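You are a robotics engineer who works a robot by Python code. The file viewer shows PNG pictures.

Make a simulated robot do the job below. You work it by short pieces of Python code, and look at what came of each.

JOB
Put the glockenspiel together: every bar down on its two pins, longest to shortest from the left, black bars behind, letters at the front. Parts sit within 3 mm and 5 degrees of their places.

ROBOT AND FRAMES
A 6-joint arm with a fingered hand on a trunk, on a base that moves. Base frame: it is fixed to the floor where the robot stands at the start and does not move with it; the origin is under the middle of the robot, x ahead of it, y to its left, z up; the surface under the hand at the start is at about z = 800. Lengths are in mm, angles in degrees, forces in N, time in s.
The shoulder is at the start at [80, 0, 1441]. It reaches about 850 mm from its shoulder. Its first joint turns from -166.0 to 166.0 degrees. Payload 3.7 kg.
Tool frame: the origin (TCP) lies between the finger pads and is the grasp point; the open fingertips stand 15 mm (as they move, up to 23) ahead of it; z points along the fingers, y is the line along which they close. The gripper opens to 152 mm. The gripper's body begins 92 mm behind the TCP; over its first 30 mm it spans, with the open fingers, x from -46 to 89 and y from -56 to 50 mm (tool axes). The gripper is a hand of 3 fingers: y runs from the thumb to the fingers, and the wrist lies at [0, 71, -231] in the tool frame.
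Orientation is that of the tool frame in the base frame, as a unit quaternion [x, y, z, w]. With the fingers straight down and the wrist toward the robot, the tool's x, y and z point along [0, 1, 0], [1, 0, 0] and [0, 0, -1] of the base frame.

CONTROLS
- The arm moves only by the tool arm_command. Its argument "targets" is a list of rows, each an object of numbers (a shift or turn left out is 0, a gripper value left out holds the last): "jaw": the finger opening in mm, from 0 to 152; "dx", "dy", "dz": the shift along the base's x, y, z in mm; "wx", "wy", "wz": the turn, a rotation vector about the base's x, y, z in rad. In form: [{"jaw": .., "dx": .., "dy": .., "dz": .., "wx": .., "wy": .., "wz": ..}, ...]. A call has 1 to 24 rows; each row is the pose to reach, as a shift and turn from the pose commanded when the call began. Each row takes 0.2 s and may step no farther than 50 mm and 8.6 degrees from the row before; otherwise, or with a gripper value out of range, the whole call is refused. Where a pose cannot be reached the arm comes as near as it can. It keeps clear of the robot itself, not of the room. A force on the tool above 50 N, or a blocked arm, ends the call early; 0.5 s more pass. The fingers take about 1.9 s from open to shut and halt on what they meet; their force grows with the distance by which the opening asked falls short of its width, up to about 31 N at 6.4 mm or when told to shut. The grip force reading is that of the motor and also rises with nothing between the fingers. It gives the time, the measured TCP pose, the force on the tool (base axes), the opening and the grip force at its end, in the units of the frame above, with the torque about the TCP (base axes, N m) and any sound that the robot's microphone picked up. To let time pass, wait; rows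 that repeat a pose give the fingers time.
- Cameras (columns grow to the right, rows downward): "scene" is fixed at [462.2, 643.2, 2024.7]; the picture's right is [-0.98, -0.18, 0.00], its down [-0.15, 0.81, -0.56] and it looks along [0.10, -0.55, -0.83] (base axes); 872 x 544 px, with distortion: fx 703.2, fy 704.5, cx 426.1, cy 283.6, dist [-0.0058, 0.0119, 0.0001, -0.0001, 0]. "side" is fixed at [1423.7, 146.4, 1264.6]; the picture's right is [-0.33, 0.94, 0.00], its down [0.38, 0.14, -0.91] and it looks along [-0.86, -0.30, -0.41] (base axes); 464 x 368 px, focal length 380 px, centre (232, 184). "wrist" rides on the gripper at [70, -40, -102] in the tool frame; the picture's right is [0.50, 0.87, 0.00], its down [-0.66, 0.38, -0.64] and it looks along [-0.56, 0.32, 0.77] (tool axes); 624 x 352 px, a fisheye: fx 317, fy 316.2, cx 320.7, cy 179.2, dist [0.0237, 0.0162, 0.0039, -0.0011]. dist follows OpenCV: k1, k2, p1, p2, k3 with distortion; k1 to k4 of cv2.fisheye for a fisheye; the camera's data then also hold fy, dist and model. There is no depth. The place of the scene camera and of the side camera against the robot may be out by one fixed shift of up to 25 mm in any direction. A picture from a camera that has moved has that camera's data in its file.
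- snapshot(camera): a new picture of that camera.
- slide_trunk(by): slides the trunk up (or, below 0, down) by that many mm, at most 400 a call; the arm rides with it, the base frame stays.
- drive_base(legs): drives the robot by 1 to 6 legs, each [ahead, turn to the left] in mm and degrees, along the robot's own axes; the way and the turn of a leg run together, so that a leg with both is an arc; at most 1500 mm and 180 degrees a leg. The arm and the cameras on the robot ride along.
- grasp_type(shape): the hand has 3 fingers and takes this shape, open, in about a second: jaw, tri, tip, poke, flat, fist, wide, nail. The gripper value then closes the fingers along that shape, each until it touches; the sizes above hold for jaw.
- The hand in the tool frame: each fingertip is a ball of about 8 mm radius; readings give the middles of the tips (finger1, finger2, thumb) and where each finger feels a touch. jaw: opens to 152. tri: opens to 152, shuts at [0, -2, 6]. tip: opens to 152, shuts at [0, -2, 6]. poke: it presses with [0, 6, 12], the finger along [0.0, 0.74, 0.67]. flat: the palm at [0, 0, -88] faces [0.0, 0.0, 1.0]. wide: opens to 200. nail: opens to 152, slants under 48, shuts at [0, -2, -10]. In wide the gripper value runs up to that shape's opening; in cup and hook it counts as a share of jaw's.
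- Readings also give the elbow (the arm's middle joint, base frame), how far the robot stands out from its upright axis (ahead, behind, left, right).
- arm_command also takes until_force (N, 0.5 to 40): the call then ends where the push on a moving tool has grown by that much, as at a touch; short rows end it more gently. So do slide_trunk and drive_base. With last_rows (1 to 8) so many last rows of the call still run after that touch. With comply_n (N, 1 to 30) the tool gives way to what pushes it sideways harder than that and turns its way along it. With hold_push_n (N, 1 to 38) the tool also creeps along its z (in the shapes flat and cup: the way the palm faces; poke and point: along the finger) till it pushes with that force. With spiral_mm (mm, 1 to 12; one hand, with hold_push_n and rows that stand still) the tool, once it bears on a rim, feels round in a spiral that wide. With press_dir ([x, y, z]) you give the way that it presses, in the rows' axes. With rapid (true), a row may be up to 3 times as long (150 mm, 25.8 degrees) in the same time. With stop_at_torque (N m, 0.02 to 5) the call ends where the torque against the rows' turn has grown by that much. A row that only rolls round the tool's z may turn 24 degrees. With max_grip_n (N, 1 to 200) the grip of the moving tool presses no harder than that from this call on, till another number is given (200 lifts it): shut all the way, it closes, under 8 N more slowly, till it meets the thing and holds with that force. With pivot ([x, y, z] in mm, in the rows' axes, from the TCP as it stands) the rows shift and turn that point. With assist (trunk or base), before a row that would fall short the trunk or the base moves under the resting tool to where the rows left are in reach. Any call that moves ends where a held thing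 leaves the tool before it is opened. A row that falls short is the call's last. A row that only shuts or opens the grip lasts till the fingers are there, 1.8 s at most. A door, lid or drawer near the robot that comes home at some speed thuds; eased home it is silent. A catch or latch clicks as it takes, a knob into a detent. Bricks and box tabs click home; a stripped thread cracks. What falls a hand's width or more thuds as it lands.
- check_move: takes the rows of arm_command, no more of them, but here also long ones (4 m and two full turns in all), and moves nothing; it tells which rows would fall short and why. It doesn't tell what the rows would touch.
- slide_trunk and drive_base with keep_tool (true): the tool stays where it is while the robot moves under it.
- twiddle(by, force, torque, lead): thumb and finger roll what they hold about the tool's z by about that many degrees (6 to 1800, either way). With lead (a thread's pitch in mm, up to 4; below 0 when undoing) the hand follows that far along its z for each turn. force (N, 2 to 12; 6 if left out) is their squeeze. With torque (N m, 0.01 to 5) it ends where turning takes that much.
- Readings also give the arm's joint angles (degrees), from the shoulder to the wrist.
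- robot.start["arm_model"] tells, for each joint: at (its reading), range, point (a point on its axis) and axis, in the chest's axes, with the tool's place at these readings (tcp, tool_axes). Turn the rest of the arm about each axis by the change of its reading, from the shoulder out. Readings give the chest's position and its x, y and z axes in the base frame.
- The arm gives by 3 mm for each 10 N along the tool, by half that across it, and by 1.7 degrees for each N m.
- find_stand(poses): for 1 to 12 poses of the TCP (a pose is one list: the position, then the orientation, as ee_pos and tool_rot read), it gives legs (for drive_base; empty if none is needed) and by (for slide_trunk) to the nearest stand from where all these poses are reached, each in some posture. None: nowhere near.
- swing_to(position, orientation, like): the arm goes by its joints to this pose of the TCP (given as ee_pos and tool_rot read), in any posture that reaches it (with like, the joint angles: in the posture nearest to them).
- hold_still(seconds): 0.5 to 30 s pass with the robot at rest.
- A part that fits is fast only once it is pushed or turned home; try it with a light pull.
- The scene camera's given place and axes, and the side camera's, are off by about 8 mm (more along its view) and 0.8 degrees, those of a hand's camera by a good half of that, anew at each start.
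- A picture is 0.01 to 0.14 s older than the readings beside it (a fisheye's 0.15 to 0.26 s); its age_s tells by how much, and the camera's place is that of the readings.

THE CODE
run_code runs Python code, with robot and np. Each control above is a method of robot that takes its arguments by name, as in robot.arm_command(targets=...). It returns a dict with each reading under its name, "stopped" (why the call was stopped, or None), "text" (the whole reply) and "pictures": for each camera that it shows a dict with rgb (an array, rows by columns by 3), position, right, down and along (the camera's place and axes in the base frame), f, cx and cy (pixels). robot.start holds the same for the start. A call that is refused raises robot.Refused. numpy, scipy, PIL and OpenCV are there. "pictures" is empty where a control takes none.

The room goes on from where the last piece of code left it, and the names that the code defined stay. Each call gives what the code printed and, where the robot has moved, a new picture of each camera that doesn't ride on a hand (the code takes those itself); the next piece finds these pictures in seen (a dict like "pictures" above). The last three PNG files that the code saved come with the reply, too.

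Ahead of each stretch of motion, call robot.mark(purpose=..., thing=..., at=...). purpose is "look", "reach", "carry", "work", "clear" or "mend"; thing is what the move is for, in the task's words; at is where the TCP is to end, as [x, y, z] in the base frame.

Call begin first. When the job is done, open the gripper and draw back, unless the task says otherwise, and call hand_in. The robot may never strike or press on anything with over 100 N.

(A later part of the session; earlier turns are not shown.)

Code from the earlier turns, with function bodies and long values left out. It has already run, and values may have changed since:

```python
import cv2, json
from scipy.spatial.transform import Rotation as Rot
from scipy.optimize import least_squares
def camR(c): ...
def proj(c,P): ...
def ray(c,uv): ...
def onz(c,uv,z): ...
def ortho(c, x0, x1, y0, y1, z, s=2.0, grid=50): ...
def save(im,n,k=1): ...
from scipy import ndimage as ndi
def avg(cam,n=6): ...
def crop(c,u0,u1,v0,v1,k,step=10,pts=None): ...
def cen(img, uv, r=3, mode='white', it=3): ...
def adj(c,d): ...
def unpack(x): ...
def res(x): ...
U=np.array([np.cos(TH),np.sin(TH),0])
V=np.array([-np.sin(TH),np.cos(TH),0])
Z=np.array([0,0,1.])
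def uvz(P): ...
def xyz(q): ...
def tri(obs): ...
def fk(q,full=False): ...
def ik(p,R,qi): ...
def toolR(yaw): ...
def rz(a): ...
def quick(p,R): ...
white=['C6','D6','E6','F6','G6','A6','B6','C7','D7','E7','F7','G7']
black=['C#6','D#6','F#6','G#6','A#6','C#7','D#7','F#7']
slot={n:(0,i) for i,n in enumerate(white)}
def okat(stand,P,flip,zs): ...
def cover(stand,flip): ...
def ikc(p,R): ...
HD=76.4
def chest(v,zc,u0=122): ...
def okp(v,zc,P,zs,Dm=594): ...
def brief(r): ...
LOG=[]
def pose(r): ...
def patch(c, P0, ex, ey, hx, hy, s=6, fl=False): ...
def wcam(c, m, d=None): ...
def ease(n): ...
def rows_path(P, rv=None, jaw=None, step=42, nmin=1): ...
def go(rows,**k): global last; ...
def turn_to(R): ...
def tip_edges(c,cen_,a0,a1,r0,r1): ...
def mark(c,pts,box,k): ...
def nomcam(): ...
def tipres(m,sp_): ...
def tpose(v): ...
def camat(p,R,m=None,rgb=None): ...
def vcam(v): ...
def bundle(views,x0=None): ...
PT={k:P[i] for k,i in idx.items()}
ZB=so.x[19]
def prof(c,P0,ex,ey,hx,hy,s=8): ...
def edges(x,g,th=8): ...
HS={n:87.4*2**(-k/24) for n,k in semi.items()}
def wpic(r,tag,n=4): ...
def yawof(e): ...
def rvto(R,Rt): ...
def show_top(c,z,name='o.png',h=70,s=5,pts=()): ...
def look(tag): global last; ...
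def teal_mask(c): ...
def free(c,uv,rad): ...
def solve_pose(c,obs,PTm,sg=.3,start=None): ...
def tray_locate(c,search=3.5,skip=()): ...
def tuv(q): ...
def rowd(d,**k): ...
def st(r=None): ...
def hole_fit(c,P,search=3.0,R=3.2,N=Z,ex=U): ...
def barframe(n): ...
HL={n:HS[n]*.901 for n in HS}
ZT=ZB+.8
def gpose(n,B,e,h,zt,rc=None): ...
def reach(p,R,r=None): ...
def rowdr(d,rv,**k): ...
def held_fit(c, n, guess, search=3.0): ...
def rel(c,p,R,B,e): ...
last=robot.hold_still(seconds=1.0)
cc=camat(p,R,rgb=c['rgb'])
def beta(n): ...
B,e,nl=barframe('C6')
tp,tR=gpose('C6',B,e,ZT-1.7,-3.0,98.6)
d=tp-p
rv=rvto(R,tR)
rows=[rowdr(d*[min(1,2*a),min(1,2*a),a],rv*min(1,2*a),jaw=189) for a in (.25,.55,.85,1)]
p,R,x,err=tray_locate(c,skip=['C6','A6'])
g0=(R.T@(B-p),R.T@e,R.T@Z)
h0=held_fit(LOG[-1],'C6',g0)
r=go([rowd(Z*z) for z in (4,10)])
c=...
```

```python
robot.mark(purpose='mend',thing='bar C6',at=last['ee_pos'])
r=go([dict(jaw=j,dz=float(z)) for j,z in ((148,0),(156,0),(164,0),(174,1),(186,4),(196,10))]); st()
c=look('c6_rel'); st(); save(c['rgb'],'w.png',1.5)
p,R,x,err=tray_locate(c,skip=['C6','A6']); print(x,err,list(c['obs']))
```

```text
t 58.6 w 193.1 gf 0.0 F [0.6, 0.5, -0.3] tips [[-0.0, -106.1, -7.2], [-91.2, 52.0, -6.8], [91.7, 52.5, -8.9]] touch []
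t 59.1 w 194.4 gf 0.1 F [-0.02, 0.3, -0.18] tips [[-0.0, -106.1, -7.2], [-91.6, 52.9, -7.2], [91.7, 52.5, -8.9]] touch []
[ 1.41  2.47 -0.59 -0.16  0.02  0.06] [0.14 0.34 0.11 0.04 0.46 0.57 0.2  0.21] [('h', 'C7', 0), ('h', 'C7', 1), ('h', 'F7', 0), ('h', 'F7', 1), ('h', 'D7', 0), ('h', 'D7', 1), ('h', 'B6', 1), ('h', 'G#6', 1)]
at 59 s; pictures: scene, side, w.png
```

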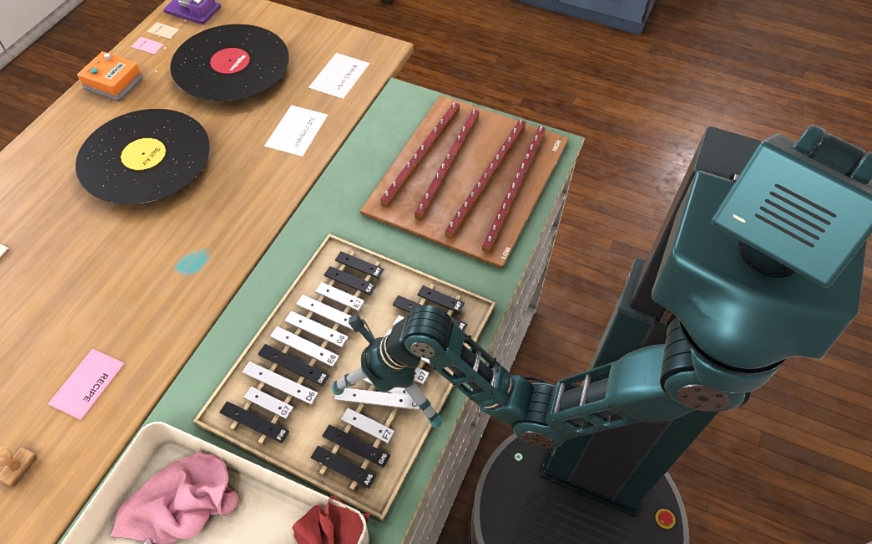

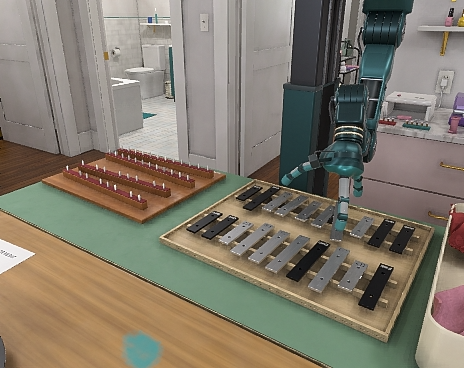

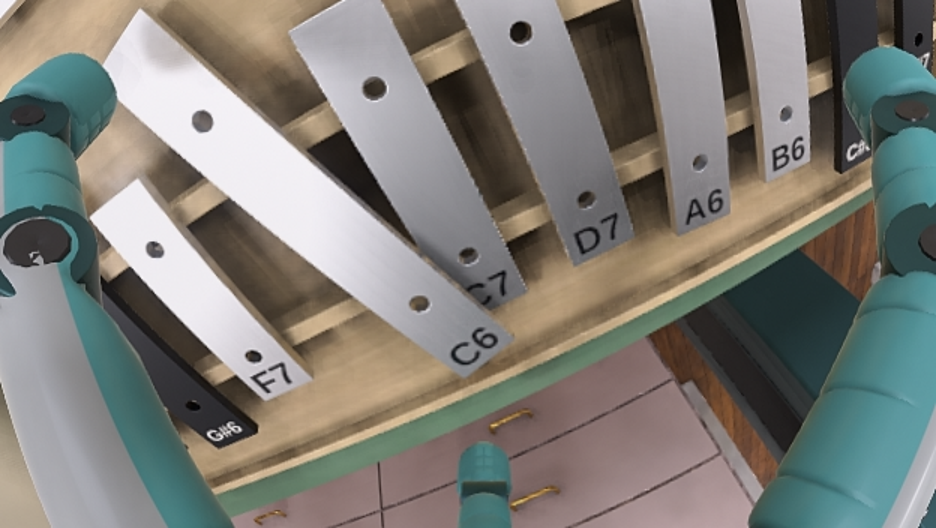

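```python
def beta(n): return 11.0
RC={n:(HL[n]+6.8)/.866 for n in HS}
def ztip(r): return float(np.interp(r,[0,78,84,87,92.7,98.6,102.2,108.5],[6,6,5.5,4,.8,-3,-6,-9.5]))
def pinframe(n):
    r_,i=slot[n]; a,b=PT[('p',r_+1,i)],PT[('p',r_,i)]; return (a+b)/2,U.copy()
ZR=835.5
def ok_pose(v,poses,zc=1211.,Dm=596,u0=121,j7=168):
    Rh=rz(np.radians(HD)); c_=chest(v,zc,u0)
    for p_,R_ in poses:
        q,D=ikc(Rh.T@(p_-c_),Rh.T@R_)
        if q is None or D>Dm or q[4]<-112 or not(0<q[5]<j7): return False
    return True
def span(poses,**k):
    a=[int(v) for v in range(-600,600,10) if ok_pose(v,poses,**k)]
    return (min(a),max(a),'' if len(a)==(max(a)-min(a))//10+1 else 'gap') if a else None
for n in white[3:]+black[2:]:
    B_,e_,_=barframe(n); Bp,ep=pinframe(n)
    print(n,round(RC[n],1),*[(span([gpose(n,B_,e_,h,6) for h in (ZT-2.5,868)],zc=zc),span([gpose(n,Bp,ep,h,6) for h in (ZR+2.5,868)],zc=zc)) for zc in (1211,)])
n='D7'; B,e,nl=barframe(n); p,R=tpose(c)
tp,tR=gpose(n,B,e,ZT+22,6); print(reach(tp,tR),uvz(tp-p))
```

```text
F6 86.6 ((-60, 180, ''), (-470, 110, ''))
G6 82.1 ((10, 190, ''), (-500, 80, ''))
A6 78.0 ((-60, 500, ''), (-530, 50, ''))
B6 74.0 ((-100, 460, ''), (-560, 20, ''))
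C7 72.2 ((20, 580, ''), (-590, -10, ''))
D7 68.5 ((-30, 540, ''), (-600, -40, ''))
E7 65.1 ((-100, 140, ''), (-600, -70, ''))
F7 63.5 ((110, 590, ''), (-600, -100, ''))
G7 60.4 ((230, 340, ''), (-600, -130, ''))
F#6 84.3 (None, (-540, -150, ''))
G#6 80.0 ((150, 590, ''), (-570, -170, ''))
A#6 76.0 ((190, 590, ''), (-600, -200, ''))
C#7 70.3 ((-140, 100, ''), (-600, -260, ''))
D#7 66.8 ((-180, 60, ''), (-600, -290, ''))
F#7 61.9 ((-190, 380, ''), (-600, -340, ''))
(array([  94.39,   26.25,  110.69,   11.84, -102.79,  149.56]), np.float64(405.69280868152384)) [ 10.21 -65.     7.46]
at 59 s; pictures: none, as the robot has not moved
```

```python
def jawof(r_): return 2*r_-16
def glide(tp,tR,p,R,jaw=None,nmin=4,lead=2.0,rise=0,**k):
    # flowing way: sideways first, height last (or a hop of 'rise' mm on the way)
    d=tp-p; t=np.linspace(0,1,40)[:,None]
    path=d*[1,1,0]*(1-(1-t)**lead)+d*[0,0,1]*t+Z*rise*np.sin(np.pi*t)
    rv=rvto(R,tR); nmin=max(nmin,int(np.degrees(np.linalg.norm(rv))/6)+1)
    return go(rows_path(path,rv,jaw=jaw,nmin=nmin),**k)
MOVED={'C6'}
def aim(c,n,search=4):
    p,R,x,err=tray_locate(c,skip=MOVED|{n}); cc=camat(p,R,rgb=c['rgb']); fs=[hole_fit(cc,PT[('h',n,j)],search) for j in (0,1)]
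    print(' locate',x.round(1),'err',err.round(1),'| holes',[f and (uvz(f[0]-PT[('h',n,j)])[:2].round(1).tolist(),round(f[2],2)) for j,f in enumerate(fs)],'spacing',round(np.linalg.norm(fs[0][0]-fs[1][0])-HS[n],2))
    return p,R,fs
robot.mark(purpose='reach',thing='bar D7',at=gpose(n,B,e,ZT-2.5,6)[0].tolist())
p,R,x,err=tray_locate(c,skip=['C6','A6'])
r=glide(tp,tR,p,R,jaw=jawof(RC[n]+4.5),nmin=6,lead=1.3,rise=6,max_grip_n=10); st()
c=look('d7_h'); st(); save(c['rgb'],'w.png',1.5)
p,R,fs=aim(c,n); rel(c,p,R,B,e)
```

```text
t 60.8 w 131.6 gf 0.0 F [-0.7, -0.3, 0.3] tips [[-0.2, -72.5, 6.1], [-61.5, 36.2, 5.4], [64.8, 37.6, 7.1]] touch []
t 61.3 w 127.4 gf 0.1 F [0.15, -0.11, -0.34] tips [[-0.1, -72.9, 6.0], [-62.6, 36.2, 6.1], [63.2, 36.4, 5.6]] touch []
 locate [ 2.2  1.8 -0.4 -0.   0.   0.2] err [0.2 0.3 0.6 0.2] | holes [([0.1, -0.3], 0.94), ([0.2, -0.1], 0.84)] spacing -0.42
 tips [[0.7, -105.4, 43.9], [-62.3, 1.5, 23.4], [63.5, 2.2, 23.5]] touch []
at 61 s; pictures: scene, side, w.png
```

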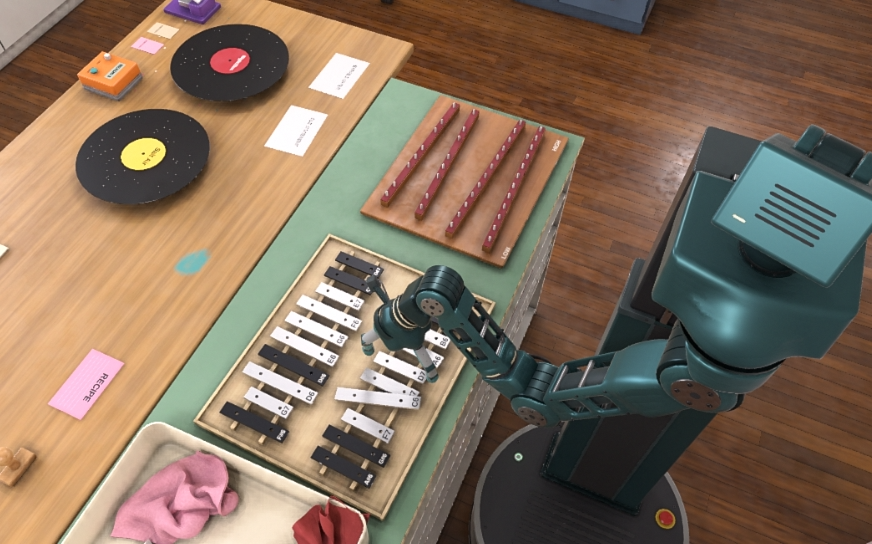

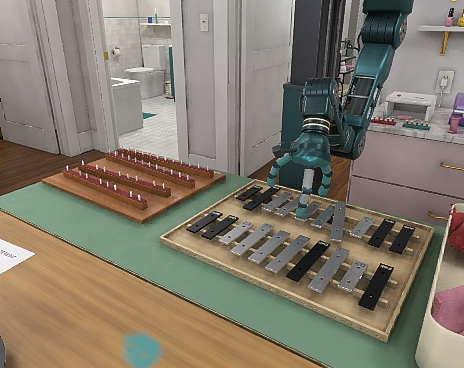

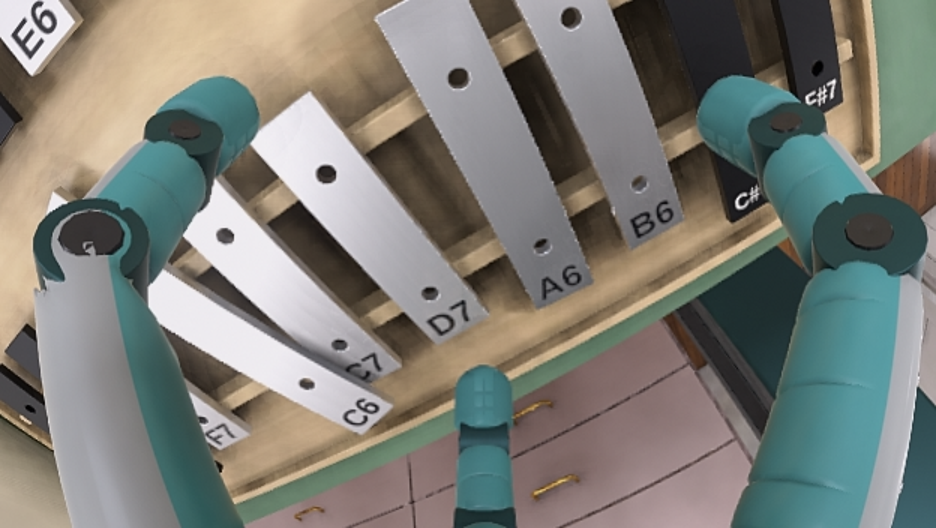

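```python
for j in (0,1): PT[('h',n,j)]=fs[j][0]
B,e,nl=barframe(n); tp,tR=gpose(n,B,e,ZB-2.9,6)
r=glide(tp,tR,p,R,nmin=4,lead=3); st()
r=go([dict(jaw=jawof(RC[n]-19))],max_grip_n=10); st()
for i in range(2):
    c=look('d7_g'); st()
p,R,x,err=tray_locate(c,skip=MOVED|{n}); print(x,err,uvz(p-tp)); rel(c,p,R,B,e)
g0=(R.T@(B-p),R.T@e,R.T@Z); h0=held_fit(c,n,g0); print([(tuv(f[0]),round(f[2],2)) for f in h0])
```

```text
t 62.4 w 127.7 gf 0.0 F [0.2, -0.1, -0.1] tips [[-0.1, -72.9, 6.0], [-64.3, 36.2, 5.6], [63.2, 36.4, 5.6]] touch []
t 63.3 w 111.3 gf 10.7 F [-0.2, 0.01, -0.25] tips [[0.3, -53.4, 6.0], [-59.2, 34.1, 6.7], [60.9, 34.8, 5.6]] touch [None, [-51.7, 33.4, 5.9], [54.7, 34.5, 5.3]]
t 63.8 w 98.8 gf 9.9 F [0.14, -0.07, -0.06] tips [[0.3, -40.7, 4.7], [-56.7, 33.3, 5.8], [59.1, 34.4, 6.4]] touch [None, [-51.7, 34.2, 5.7], [53.6, 33.8, 4.2]]
t 64.3 w 98.1 gf 9.7 F [0.24, -0.06, 0.0] tips [[0.3, -40.7, 4.7], [-57.1, 34.0, 6.5], [59.1, 34.4, 6.4]] touch [None, [-51.0, 33.1, 6.2], [53.4, 34.2, 3.9]]
[ 1.22  0.94 -0.4  -0.04  0.07  0.27] [0.47 0.58 0.53 0.05 0.98] [-0.43  0.8   0.34]
 tips [[-0.2, -72.6, 12.8], [-57.4, 0.7, -3.0], [58.8, 0.8, -2.6]] touch [[-51.3, -0.2, -2.5], [53.0, 1.0, -0.2]]
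[(array([28.19, 31.27,  4.21]), 0.91), (array([-29.66,  31.17,   4.06]), 0.83)]
at 64 s; pictures: scene, side
```

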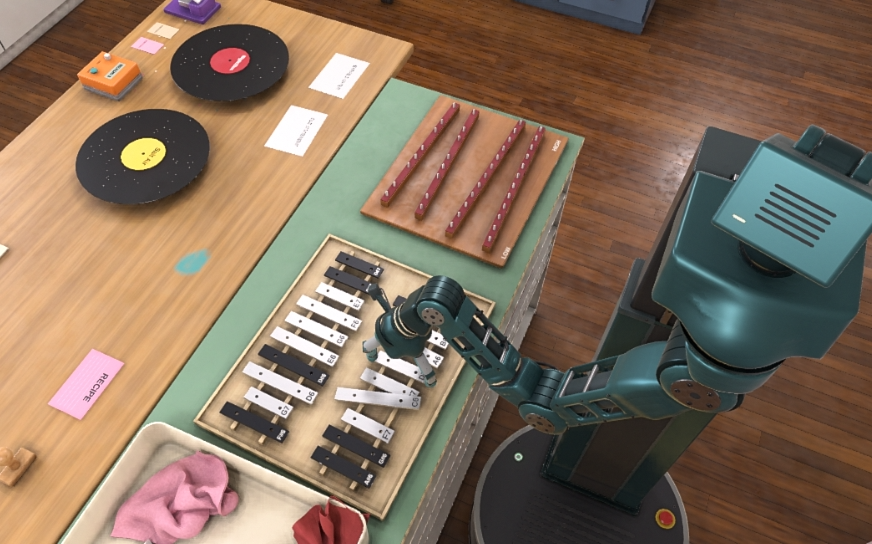

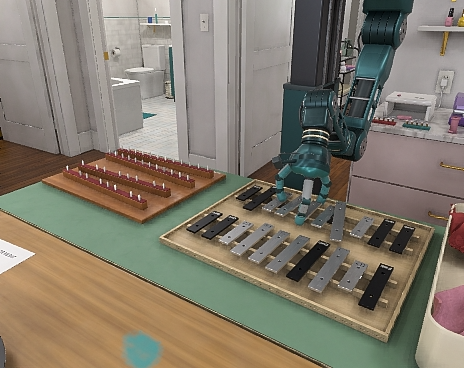

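```python
robot.mark(purpose='carry',thing='bar D7',at=gpose(n,pinframe(n)[0],U,ZR+2.5,6)[0].tolist())
r=go([rowd(Z*z) for z in (4,11)]); st()
for i in range(2):
    last=robot.hold_still(seconds=0.5+i); c=wpic(last,'d7_l'); st()
    h1=held_fit(c,n,g0,4); print([(tuv(f[0]),round(f[2],2)) for f in h1])
save(c['rgb'],'w.png',1.5)
```

```text
t 65.1 w 98.1 gf 10.1 F [0.3, -0.2, -1.1] tips [[0.3, -40.7, 4.7], [-57.1, 34.0, 6.5], [59.1, 34.4, 6.4]] touch [None, [-52.3, 33.6, 6.2], [53.7, 34.0, 3.9]]
t 65.6 w 98.1 gf 9.9 F [-0.21, 0.29, -0.06] tips [[0.3, -40.7, 4.7], [-57.1, 34.0, 6.5], [59.1, 34.4, 6.4]] touch [None, [-52.6, 33.3, 5.9], [52.6, 33.6, 4.4]]
[(array([28.37, 31.08,  4.25]), 0.9), (array([-29.66,  30.84,   4.12]), 0.77)]
t 67.1 w 98.1 gf 10.0 F [0.06, -0.12, -0.36] tips [[0.3, -40.7, 4.7], [-57.1, 34.0, 6.5], [59.1, 34.4, 6.4]] touch [None, [-52.5, 33.1, 5.8], [52.8, 34.4, 3.2]]
[(array([28.37, 31.09,  4.25]), 0.9), (array([-29.66,  30.84,   4.12]), 0.78)]
at 67 s; pictures: scene, side, w.png
```

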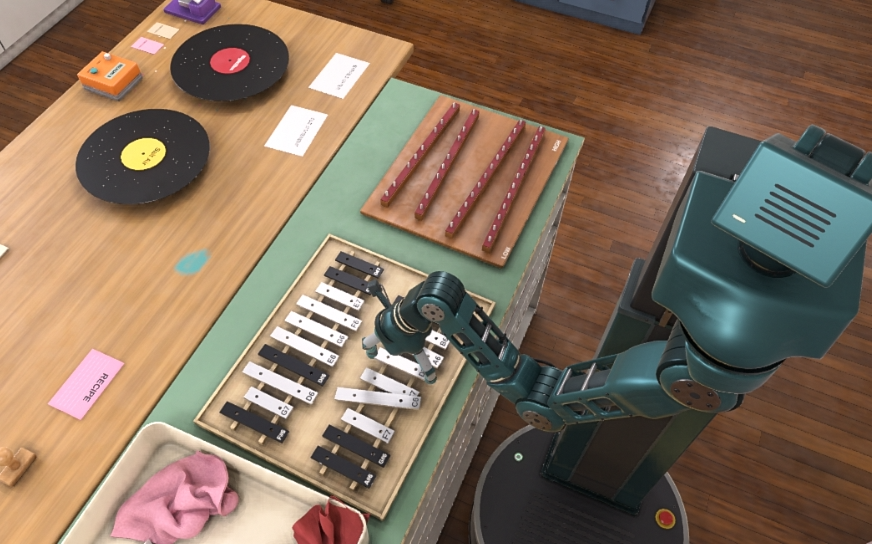

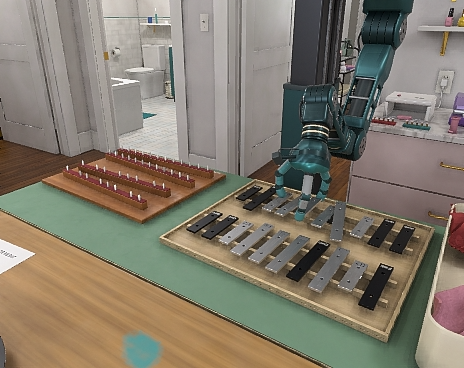

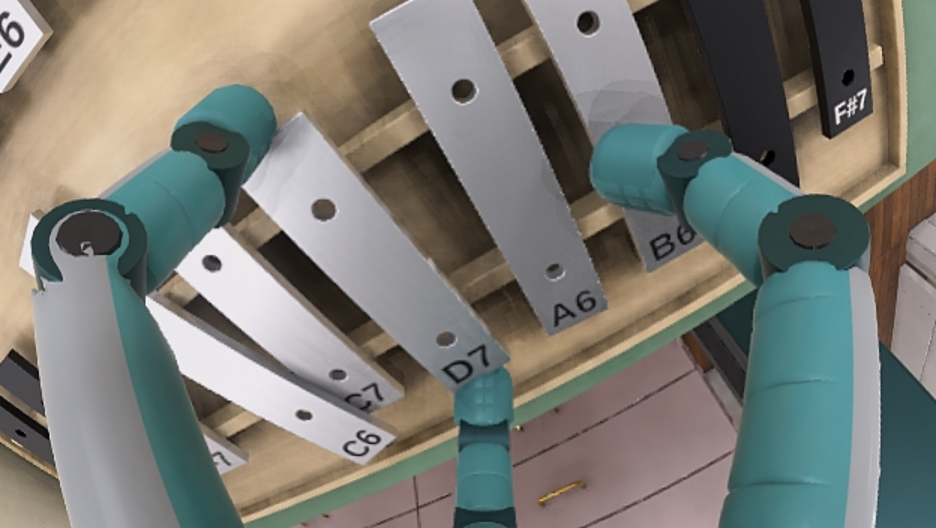

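```python
def base_uv(r=None):
    r=r or last; x,y,h=r['robot x, y, heading']; return np.array([x,y,0.])@U,np.array([x,y,0.])@V,h
def drive_plan(v):
    # one leg (slightly curved if need be) to the line along the cabinet; gives the leg and the base's motion
    u0,v0,h=base_uv(); s=(v-v0); want=122-0.028*v
    # heading (table frame, 90 = along +V)
    ht=h+15.2; du_straight=s*np.cos(np.radians(ht)); miss=want-(u0+du_straight)
    turn_pos=-np.degrees(2*miss/s); turn_head=HD-h
    turn=float(np.clip(.25*turn_pos+.75*turn_head,-2,2)); turn=0. if abs(turn)<.5 else round(turn,1)
    hm=np.radians(h+turn/2); return [float(round(s,1)),turn],np.array([np.cos(hm),np.sin(hm),0])*s,turn
def before_drive(tp,tR,D,turn):
    b=np.r_[last['robot x, y, heading'][:2],0]; Rt_=rz(np.radians(-turn)); return b+Rt_@(tp-b-D),Rt_@tR
def path_ok(p,R,tp,tR,P):
    rv=rvto(R,tR); s=np.linspace(0,1,len(P)); out=[]
    for a,q in zip(s[::4],P[::4]):
        j,D=reach(p+q,Rot.from_rotvec(rv*a).as_matrix()@R); out.append((D,*(j[[4,5]] if j is not None else (-999,999))))
    out=np.array(out); return out[:,0].max(),out[:,1].min(),out[:,2].min(),out[:,2].max()
def carry(tp,tR,v=None,jaw=None,up=3.0,nmin=4):
    global last
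    p,R=pose(last)
    if v is not None:
        leg,D,turn=drive_plan(v); tp,tR=before_drive(tp,tR,D,turn)
    d=tp-p; t=np.linspace(0,1,41)[:,None]
    sm=t*t*(3-2*t) if d[2]>8 else t
    P=d*[1,1,0]*(t**2 if d[2]>8 else t)+d*[0,0,1]*((1-(1-t)**up) if d[2]>8 else t)
    if d[2]>8 and np.hypot(*d[:2])>120: P=d*[1,1,0]*(t**3)+d*[0,0,1]*(1-(1-t)**up)
    ok=path_ok(p,R,tp,tR,P); print(' way: reach %.0f j6 %.0f j7 %.0f..%.0f'%ok,'shift',uvz(d).round())
    assert ok[0]<603 and ok[1]>-114.5 and ok[2]>0 and ok[3]<171
    rv=rvto(R,tR); r=go(rows_path(P,rv,jaw=jaw,nmin=max(nmin,int(np.degrees(np.linalg.norm(rv))/6)+1)))
    assert not r['stopped']
    if v is not None:
        last=robot.drive_base(legs=[leg]); print(' drive',leg,last['stopped'],np.round(base_uv(),1)); assert not last['stopped']
Bp,ep=pinframe(n); tp,tR=gpose(n,Bp+V*18,ep,866,6)
carry(tp,tR,v=-70); st()
c=look('d7_f'); st(); save(c['rgb'],'w.png',2.5); print(uvz(pose(last)[0]-tp))
h1=held_fit(c,n,g0,4); print([(tuv(f[0]),round(f[2],2)) for f in h1])
```

```text
way: reach 554 j6 -107 j7 110..150 shift [   2. -361.   37.]
 drive [-214.6, 0.0] None [122.8 -68.9  76. ]
t 71.3 w 98.1 gf 9.8 F [-0.1, -0.2, 0.0] tips [[0.3, -40.7, 4.7], [-57.1, 34.0, 6.5], [59.1, 34.4, 6.4]] touch [None, [-52.2, 33.7, 5.4], [52.9, 33.8, 3.5]]
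t 71.8 w 98.1 gf 9.8 F [-0.05, 0.04, -0.24] tips [[0.3, -40.7, 4.7], [-57.1, 34.0, 6.5], [59.1, 34.4, 6.4]] touch [None, [-51.9, 33.2, 5.7], [53.1, 34.1, 4.4]]
[ -0.   109.03   1.07]
[(array([28.54, 31.09,  4.25]), 0.9), (array([-29.72,  30.78,   4.13]), 0.78)]
at 72 s; pictures: scene, side, w.png
```

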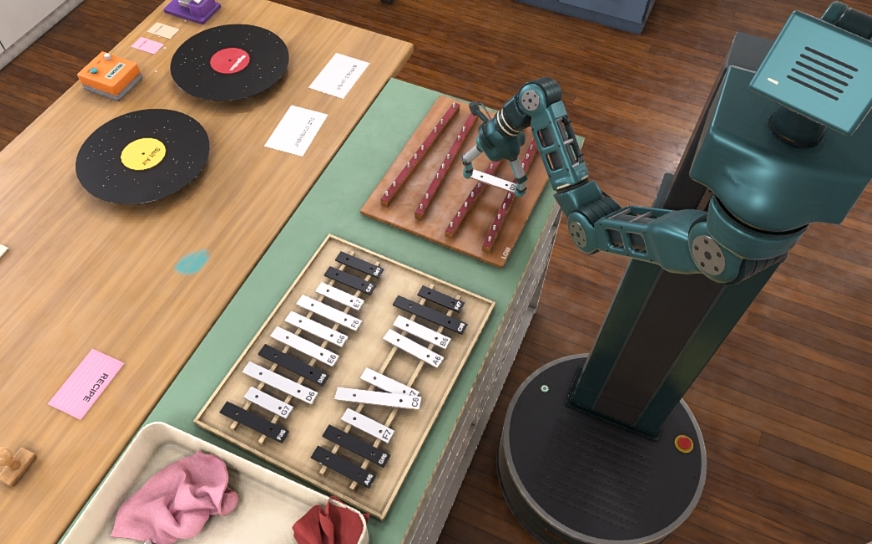

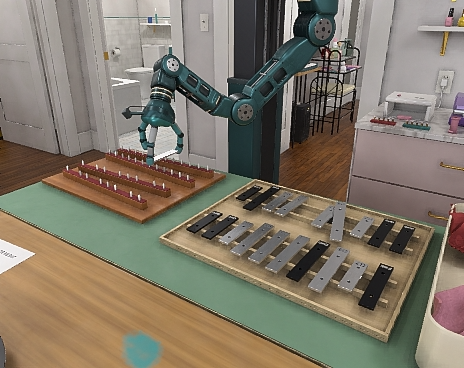

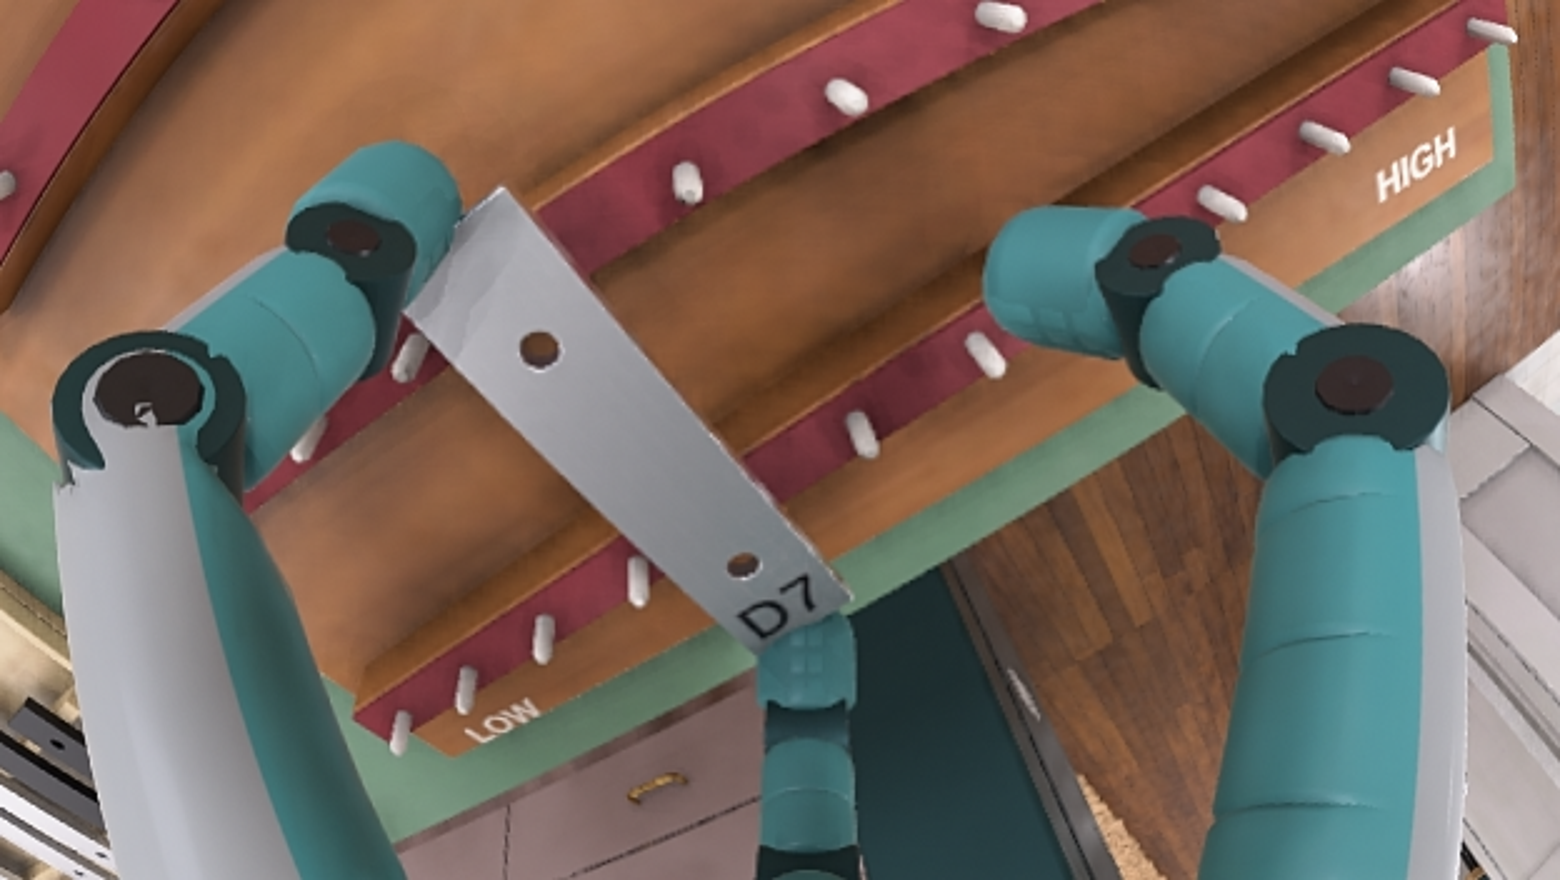

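```python
print(last['text']); print(reach(*pose(last)))
p,R=pose(last)
ck=robot.check_move(targets=[rowd(-V*s) for s in (30,60,90,110,150,200)]); print(ck['text'])
```

```text
clock: 71.8
ee_pos: [475.3, -411.8, 879.5]
tool_rot: [0.789, -0.606, 0.036, 0.09]
ft_force: [0.2, 0.3, -0.7]
mean force: [-0.05, 0.04, -0.24]
wrist_torque: [-0.03, 0.0, -0.03]
gripper_width: 98.1
grip_force: 9.8
shape: wide
fingertips: [[35.4, 20.1, 4.7], [-58.0, 32.4, 6.5], [-0.2, -68.4, 6.4]]
touch: [-, [-54.7, 28.4, 5.7], [-3.0, -63.1, 4.4]]
joint angles: [126.7, 40.4, 0.0, 88.5, 28.0, -103.6, 123.9]
elbow: [277.8, -212.0, 975.8]
trunk travel left (down, up): [-573.0, 267.0]
robot x, y, heading: [100.4, -98.7, 76.1]
stands out: [268.0, 283.0, 304.0, 538.0]
chest position: [100.1, -98.4, 1212.1]
chest axes: [[0.2408, 0.9706, 0.0004], [-0.9706, 0.2408, 0.0002], [0.0001, -0.0005, 1.0]]
(array([ 126.72,   40.41,   88.66,   28.2 , -103.83,  124.03]), np.float64(483.35320184060333))
would fall short: row 1, 2, 3, 4, 5, 6 (row 1: the arm would meet the robot's body; short by 30.0 mm and 0.0 degrees; no clear posture reaches the last pose from here; it does with the base -300.0 mm ahead and 0.0 to the left; with assist the robot looks for a place from which the rows are in reach)
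fingertips at the last pose, as now bent (base frame): [[413.0, -644.0, 882.0], [376.0, -559.0, 867.0], [488.0, -589.0, 866.0]]
at 72 s; pictures: scene, side
```

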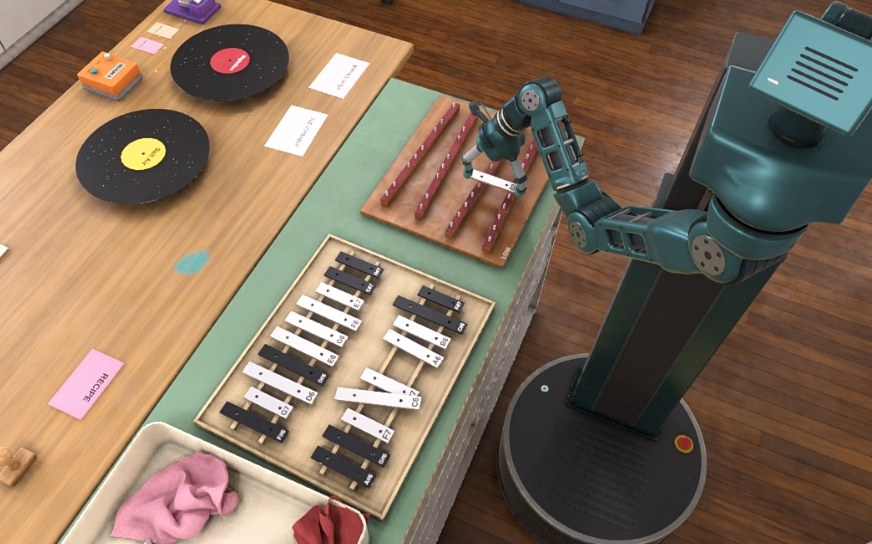

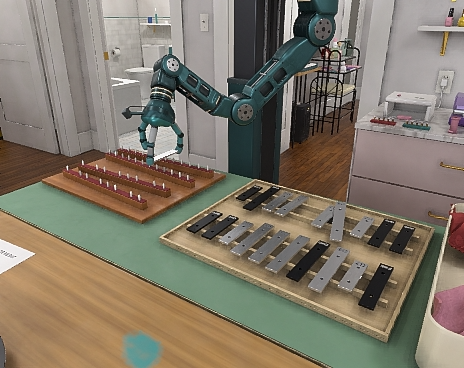

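```python
AN=np.linspace(0,2*np.pi,20,endpoint=False); CS=np.c_[np.cos(AN),np.sin(AN),0*AN]
def pin_sd(cam,P,shp,px):
    a,H,ch,at=shp; P=np.asarray(P)
    q=proj(cam,np.vstack([P+CS*a,P+CS*a+Z*(H-ch),P+CS*at+Z*H]))
    h=q[cv2.convexHull(q.astype(np.float32),returnPoints=False)[:,0]]; d=np.roll(h,-1,0)-h; L=np.linalg.norm(d,axis=1); k=L>1e-6; h,d,L=h[k],d[k],L[k]
    nn=np.c_[d[:,1],-d[:,0]]/L[:,None]
    if ((h.mean(0)-h)*nn).sum(1).mean()>0: nn=-nn
    return ((px[:,None,:]-h[None])*nn[None]).sum(-1).max(1)
def pin_data(c,cam,P,shp,pad=4):
    if 'wh_' not in c:
        im=c['rgb'].astype(float); c['wh_']=np.minimum(im[...,1],im[...,2])
    q=proj(cam,np.array([P,P+Z*shp[1]])); dist=np.linalg.norm(P-cam['position']); rr=shp[0]*317/dist+pad+1
    lo=np.floor(q.min(0)-rr).astype(int); hi=np.ceil(q.max(0)+rr).astype(int); H,Wd=c['wh_'].shape
    if lo.min()<-3 or hi[0]>Wd+2 or hi[1]>H+2: return None
    px=np.stack(np.meshgrid(np.arange(max(lo[0],0),min(hi[0],Wd-1)+1),np.arange(max(lo[1],0),min(hi[1],H-1)+1)),-1).reshape(-1,2)
    sd=pin_sd(cam,P,shp,px.astype(float)); k=sd<pad; px,sd=px[k],sd[k]; w=c['wh_'][px[:,1],px[:,0]]
    bg=np.percentile(w[sd>1],40); fg=np.percentile(w,90)
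    if fg-bg<45: return None
    return px.astype(float),np.clip((w-bg-.12*(fg-bg))/(.5*(fg-bg)),0,1)
def soft(sd): return np.clip(.5-sd/1.2,0,1)
def pin_fit(c,cam,P,shp,pad=4):
    P=np.array(P,float)
    for it in range(2):
        D=pin_data(c,cam,P,shp,pad if it==0 else 3)
        if D is None: return None
        px,w=D
        if it==0:   # coarse: match centroids
            m=soft(pin_sd(cam,P,shp,px)); 
            if w.sum()<5: return None
            mid=P+Z*shp[1]/2; Q=onz(cam,proj(cam,mid)+(w@px/w.sum()-m@px/m.sum()),mid[2]); P=Q-Z*shp[1]/2; continue
        s=least_squares(lambda x:soft(pin_sd(cam,P+[x[0],x[1],0],shp,px))-w,[0,0],diff_step=None,x_scale=1,jac='3-point',loss='soft_l1',f_scale=.3)
        P=P+[*s.x,0]
    return P,float(np.sqrt((s.fun**2).sum()/max(w.sum(),1)))
SHP=[2.1,12.5,1.5,1.0]
PB={k:np.r_[PT[k][:2],ZR] for k in PT if k[0]=='p'}
cc=vcam(c); p,R=tpose(c)
vis=[('p',0,i) for i in (0,1,2,3,5,6,8,9,10)]+[('p',1,i) for i in (3,5,6,7)]
print({k[1:]:proj(cc,PB[k]+Z*6).round().tolist() for k in vis})
seed={(0,0):(401,732),(0,1):(466,688),(0,2):(543,639),(0,3):(639,580),(0,5):(863,434),(0,6):(985,354),(0,8):(1222,203),(0,9):(1324,136),(0,10):(1414,81),(1,3):(409,357),(1,5):(687,183),(1,6):(846,96),(1,7):(1000,16)}
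PP={k:onz(cc,np.array(v)/2.5-.3,ZR+6)-Z*6 for k,v in seed.items()}
for k in PP: print(k,uvz(PP[k]-PB[('p',*k)])[:2],end='; ')
```

```text
{(0, 0): [155.0, 292.0], (0, 1): [180.0, 274.0], (0, 2): [211.0, 254.0], (0, 3): [248.0, 231.0], (0, 5): [338.0, 171.0], (0, 6): [389.0, 138.0], (0, 8): [487.0, 76.0], (0, 9): [528.0, 49.0], (0, 10): [565.0, 26.0], (1, 3): [154.0, 140.0], (1, 5): [265.0, 68.0], (1, 6): [329.0, 31.0], (1, 7): [393.0, -1.0]}
(0, 0) [-2.86 -2.56]; (0, 1) [-2.8  -2.85]; (0, 2) [-3.47 -2.33]; (0, 3) [-3.26 -2.79]; (0, 5) [-3.45 -2.37]; (0, 6) [-3.6  -1.23]; (0, 8) [-3.34 -0.36]; (0, 9) [-3.52 -0.58]; (0, 10) [-3.59  0.3 ]; (1, 3) [-3.97 -2.53]; (1, 5) [-4.39 -2.2 ]; (1, 6) [-4.59 -1.79]; (1, 7) [-4.35 -1.59];
at 72 s; pictures: none, as the robot has not moved
```

```python
PITCH=32.08
bpos=[.5,1.5,3.5,4.5,5.5,7.5,8.5,10.5]
def frame_model(x):
    # x: u,v of the C6 place, yaw, rail top z, row offset
    R_=rz(np.radians(x[2])); e_,n_=R_@U,R_@V; O=xyz([x[0],x[1],x[3]]); out={}
    for nm,(r_,i) in slot.items():
        C=O-n_*PITCH*(i if r_==0 else bpos[i])+e_*(0 if r_==0 else x[4])
        out[(r_,i)]=C-e_*HS[nm]/2; out[(r_+1,i)]=C+e_*HS[nm]/2
    return out,e_
s=least_squares(lambda x:np.concatenate([(frame_model([*x[:3],ZR,x[3]])[0][k[1:]]-PT[k])[:2] for k in PT if k[0]=='p']),[567,-111,0,165]); print('map',s.x,s.fun.std()); FX0=np.array([*s.x[:3],ZR,s.x[3]])
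for k in PP:
    f=pin_fit(c,cc,PP[k],SHP)
    if f: PP[k]=f[0]
DD={k:pin_data(c,cc,PP[k],SHP,3) for k in PP}; DD={k:v for k,v in DD.items() if v is not None}; print(len(DD))
def f(x):
    Pm,_=frame_model([*x[:4],FX0[4]]); return np.concatenate([soft(pin_sd(cc,Pm[k],x[4:8],px))-w for k,(px,w) in DD.items()])
s0=least_squares(lambda x:np.concatenate([proj(cc,frame_model([*x,FX0[4]])[0][k]+Z*6)-proj(cc,PP[k]+Z*6) for k in DD]),FX0[:4]); print(s0.x,s0.fun.std())
s=least_squares(f,np.r_[s0.x,SHP],jac='3-point',diff_step=None,loss='soft_l1',f_scale=.3); print(s.x,s.fun.std())
FX=np.r_[s.x[:4],FX0[4]]; SHP=s.x[4:8].tolist(); Pm,_=frame_model(FX)
for k in DD:
    q=pin_fit(c,cc,Pm[k],SHP); print(k,uvz(q[0]-Pm[k])[:2],round(q[1],2),end='; ')
im=cv2.resize(c['rgb'],None,fx=8,fy=8,interpolation=cv2.INTER_CUBIC); tiles=[]
for k in [(0,1),(0,3),(0,5),(0,6),(0,9),(1,3),(1,5),(1,6)]:
    a,H,ch,at=SHP; q=proj(cc,np.vstack([Pm[k]+CS*a,Pm[k]+CS*a+Z*(H-ch),Pm[k]+CS*at+Z*H])); h=cv2.convexHull(((q+.5)*8).astype(np.int32)); cv2.polylines(im,[h],True,(0,255,0),1)
    m=((q.mean(0)+.5)*8).astype(int); tiles.append(im[m[1]-120:m[1]+120,m[0]-120:m[0]+120])
save(np.vstack([np.hstack(tiles[:4]),np.hstack(tiles[4:])]),'o.png')
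```

```text
map [ 567.52 -110.97   -0.16  165.7 ] 0.3913803442962818
12
[ 563.69 -112.59   -0.32  835.02] 0.543333764982549
[ 563.66 -112.63   -0.37  834.14    2.41   13.93    2.32    1.15] 0.17084664828819593
(0, 0) [-2.37  3.8 ] 0.45; (0, 1) [-0.24  0.27] 0.15; (0, 2) [0.01 0.09] 0.14; (0, 3) [-0.21  0.32] 0.34; (0, 5) [ 0.05 -0.14] 0.12; (0, 6) [0.06 0.02] 0.1; (0, 8) [0.34 0.31] 0.11; (0, 9) [0.22 0.25] 0.26; (0, 10) [0.28 0.31] 0.29; (1, 3) [-0.02  0.1 ] 0.55; (1, 5) [-0.01 -0.17] 0.19; (1, 6) [-0.08 -0.02] 0.11;
at 72 s; pictures: o.png
```

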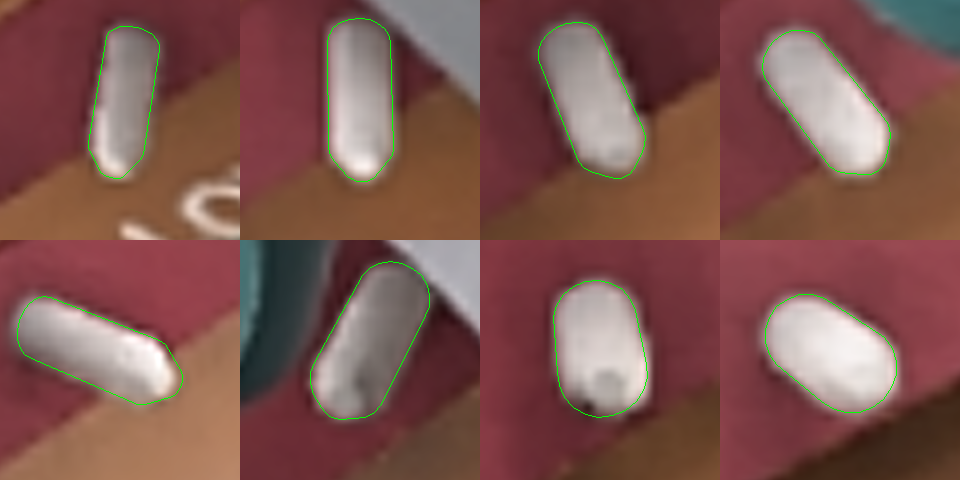

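```python
ZR=834.2; FXC=FX.copy(); PLACED=set(); SHP=[2.38,13.9,2.3,1.15]
def pinframe(n,fx=None):
    Pm,e_=frame_model(FXC if fx is None else fx); r_,i=slot[n]; return (Pm[(r_,i)]+Pm[(r_+1,i)])/2,e_
def ok_pose(v,poses,zc=1211.,Dm=596,u0=121,j7=167,j1=123):
    Rh=rz(np.radians(HD)); c_=chest(v,zc,u0)
    for p_,R_ in poses:
        q,D=ikc(Rh.T@(p_-c_),Rh.T@R_)
        if q is None or D>Dm or q[4]<-112 or not(0<q[5]<j7) or q[0]>j1: return False
    return True
def checked(rows):
    t=robot.check_move(targets=rows)['text']
    assert 'would fall short' not in t,t
    return rows
def carry(tp,tR,v=None,jaw=None,up=3.0,nmin=4):
    global last
    p,R=pose(last)
    if v is not None:
        leg,D,turn=drive_plan(v); tp,tR=before_drive(tp,tR,D,turn)
    d=tp-p; t=np.linspace(0,1,41)[:,None]
    if d[2]>8: P=d*[1,1,0]*t**(3 if np.hypot(*d[:2])>120 else 2)+d*[0,0,1]*(1-(1-t)**up)
    else: P=d*t
    ok=path_ok(p,R,tp,tR,P); print(' way: reach %.0f j6 %.0f j7 %.0f..%.0f'%ok,'shift',uvz(d).round())
    assert ok[0]<603 and ok[1]>-114.5 and ok[2]>0 and ok[3]<171
    rv=rvto(R,tR); r=go(checked(rows_path(P,rv,jaw=jaw,nmin=max(nmin,int(np.degrees(np.linalg.norm(rv))/6)+1))))
    assert not r['stopped']
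    if v is not None:
        last=robot.drive_base(legs=[leg]); print(' drive',leg,last['stopped'],np.round(base_uv(),1)); assert not last['stopped']
def bar_poly(cam,B_,e_,N_,n,m=0):
    l=np.cross(N_,e_); pts=[]
    for a in np.linspace(-1,1,9):
        for b in(-1,1):
            for z in(0,-5): pts.append(B_+e_*a*(HL[n]+m)+l*b*(12.5+m)+N_*z)
    return cv2.convexHull(proj(cam,np.array(pts)).astype(np.float32))
def frame_locate(c,held=None,fx=None,verbose=True):
    cc=vcam(c); fx=(FXC if fx is None else fx).copy(); p,R=tpose(c); polys=[]
    if held: n,(B_,e_,N_)=held; polys.append(bar_poly(cc,p+R@B_,R@e_,R@N_,n))
    taken={(slot[m][0]+j,slot[m][1]) for m in PLACED for j in(0,1)}
    def cand(fx,mg):
        Pm,e_=frame_model(fx); pl=polys+[bar_poly(cc,pinframe(m,fx)[0]+Z*5,e_,Z,m) for m in PLACED]; out={}
        for k,P_ in Pm.items():
            dist=np.linalg.norm(P_-cc['position'])
            if k in taken or dist>235: continue
            q=proj(cc,np.array([P_,P_+Z*7,P_+Z*14])); rad=2.4*317/dist+mg
            if all(free(c,a,rad+1) for a in q) and all(cv2.pointPolygonTest(h,(float(a[0]),float(a[1])),True)<-rad for h in pl for a in q): out[k]=P_
        return out
    # coarse shift by votes of white blobs on the felt
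    im=cv2.GaussianBlur(np.minimum(c['rgb'][...,1],c['rgb'][...,2]).astype(np.float32),(0,0),1.5); C=cand(fx,3); best=(-1e9,0,0)
    A=np.array(list(C.values()))
    for du in np.arange(-9,9.1,1):
        for dv in np.arange(-11,11.1,1):
            q=proj(cc,(A+U*du+V*dv)[:,None]+Z*np.array([2,7,11])[:,None]).reshape(-1,2); q2=proj(cc,(A+U*du+V*dv+Z*2)[:,None]+V*np.array([-7,7])[:,None]).reshape(-1,2)
            sc=ndi.map_coordinates(im,q[:,::-1].T,order=1,mode='nearest').mean()-ndi.map_coordinates(im,q2[:,::-1].T,order=1,mode='nearest').mean()
            if sc>best[0]: best=(sc,du,dv)
    fx[0]+=best[1]; fx[1]+=best[2]
    for it in range(2):
        obs={}
        for k,P_ in cand(fx,1.5).items():
            f=pin_fit(c,cc,P_,SHP,4 if it==0 else 3)
            if f and f[1]<.3: obs[k]=proj(cc,f[0]+Z*7)
        def res(x):
            Pm,_=frame_model([*x,fx[4]]); return np.r_[np.concatenate([(proj(cc,Pm[k]+Z*7)-o)/.35 for k,o in obs.items()]),(x[2]-FXC[2])/1.0,(x[3]-ZR)/1.2]
        s=least_squares(res,fx[:4],loss='cauchy',f_scale=1.5); fx[:4]=s.x
    c['pins']=obs; c['fx']=fx.copy()
    if verbose: print(' frame',fx[:4].round(2),'pins',len(obs),sorted({k[0] for k in obs}),'rms px',round(float(np.sqrt(np.mean(s.fun[:-2]**2))*.35),2))
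    return fx
def held_pose(c,n,g,search=3):
    cam=camat(np.zeros(3),np.eye(3)); B0,e0,N0=g; l0=np.cross(N0,e0); fs=held_fit(c,n,g,search)
    def mk(x):
        e_=e0+l0*x[3]/57.3+N0*x[4]/57.3; e_/=np.linalg.norm(e_); return B0+e0*x[0]+l0*x[1]+N0*x[2],e_
    def res(x):
        B_,e_=mk(x); return np.r_[np.concatenate([(proj(cam,B_+e_*sg*HS[n]/2)-f[1])/(.3 if sg>0 else .45) for sg,f in zip((1,-1),fs)]),x[2]/.5,x[4]/.4]
    s=least_squares(res,np.zeros(5)); B_,e_=mk(s.x); N_=N0-e_*(N0@e_); N_/=np.linalg.norm(N_)
    print(' held',s.x.round(2),'scores',[round(f[2],2) for f in fs]); assert min(f[2] for f in fs)>.45
    return B_,e_,N_
def place_pose(g,Bp,ep,h):
    # tool pose that puts the bar's underside h above the rail
    B_,e_,N_=g; R=np.c_[ep,np.cross(Z,ep),Z]@np.c_[e_,np.cross(N_,e_),N_].T
    return Bp+Z*(h+5)-R@B_,R
g=held_pose(c,n,g0)
tp,tR=place_pose(g,*pinframe(n),25)
print(span([(tp,tR),place_pose(g,*pinframe(n),0)]))
carry(tp,tR,v=-235)
c=look('d7_f2'); st(); save(c['rgb'],'w.png',1.5)
g=held_pose(c,n,g); fx=frame_locate(c,(n,g)); p,R=tpose(c)
tp,tR=place_pose(g,*pinframe(n,fx),17); print('to go',uvz(tp-p),np.degrees(rvto(R,tR)))
```

```text
held [-0.97 -2.05 -0.04  0.13  0.03] scores [0.9, 0.78]
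(-600, -250, '')
 way: reach 483 j6 -105 j7 124..129 shift [-11.  35.  -5.]
 drive [-166.1, 0.6] None [ 125.8 -231.6   76.2]
t 75.3 w 98.1 gf 9.5 F [0.32, -0.08, -0.34] tips [[0.3, -40.7, 4.7], [-57.1, 34.0, 6.5], [59.1, 34.4, 6.4]] touch [None, [-51.4, 33.2, 6.1], [52.8, 34.2, 4.0]]
 held [-0.21  0.1  -0.14  0.04  0.1 ] scores [0.89, 0.78]
 frame [ 564.44 -112.78   -0.48  833.47] pins 7 [0, 1] rms px 0.21
to go [ 1.37  0.85 -5.34] [-0.04  0.15  0.29]
at 75 s; pictures: scene, side, w.png
```

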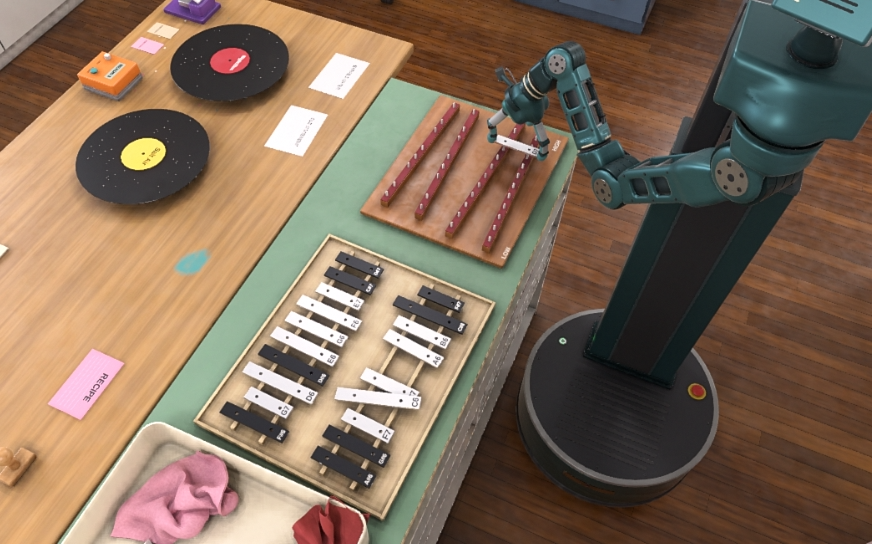

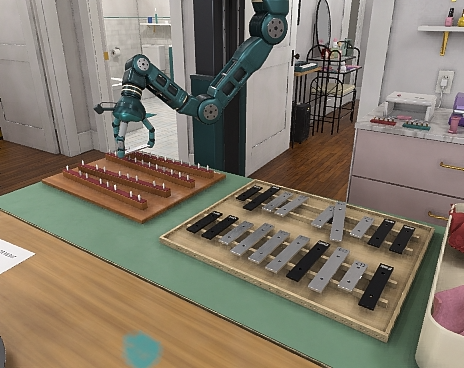

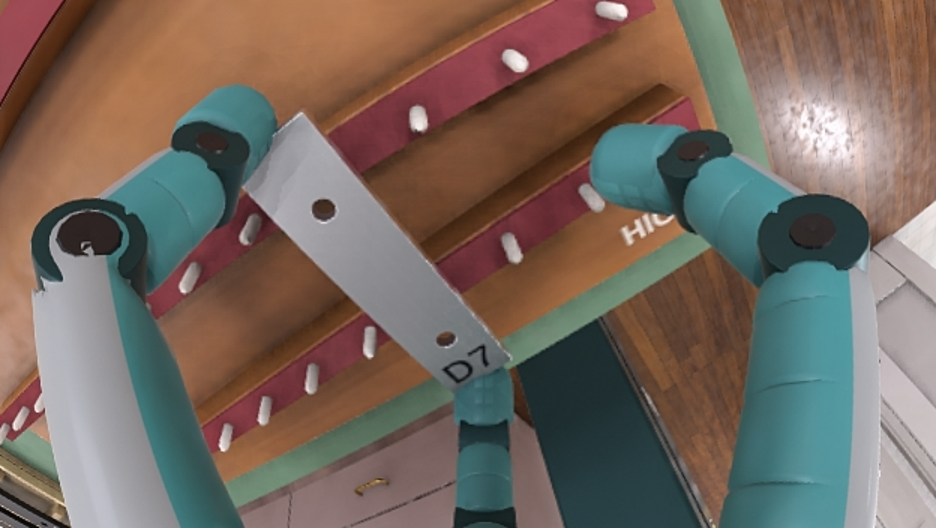

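```python
FXC=fx.copy()
tp,tR=place_pose(g,*pinframe(n,fx),16); r=glide(tp,tR,p,R,nmin=3,lead=3)
c=look('d7_f3'); st()
g=held_pose(c,n,g); fx=frame_locate(c,(n,g)); p,R=tpose(c)
tp,tR=place_pose(g,*pinframe(n,fx),16); print('to go',uvz(tp-p),np.degrees(rvto(R,tR)), 'bar off',uvz(p+R@g[0]-pinframe(n,fx)[0]-Z*5))
```

```text
t 76.8 w 98.1 gf 9.5 F [0.21, -0.12, -0.52] tips [[0.3, -40.7, 4.7], [-57.1, 34.0, 6.5], [59.1, 34.4, 6.4]] touch [None, [-51.9, 32.6, 6.0], [52.0, 33.9, 3.7]]
 held [-0.13  0.06 -0.14  0.01  0.1 ] scores [0.9, 0.74]
 frame [ 564.76 -111.27   -0.48  834.69] pins 6 [0, 1] rms px 0.17
to go [ 1.4   0.13 -0.17] [-0.01  0.27  0.33] bar off [-1.18 -0.11 16.21]
at 77 s; pictures: scene, side
```

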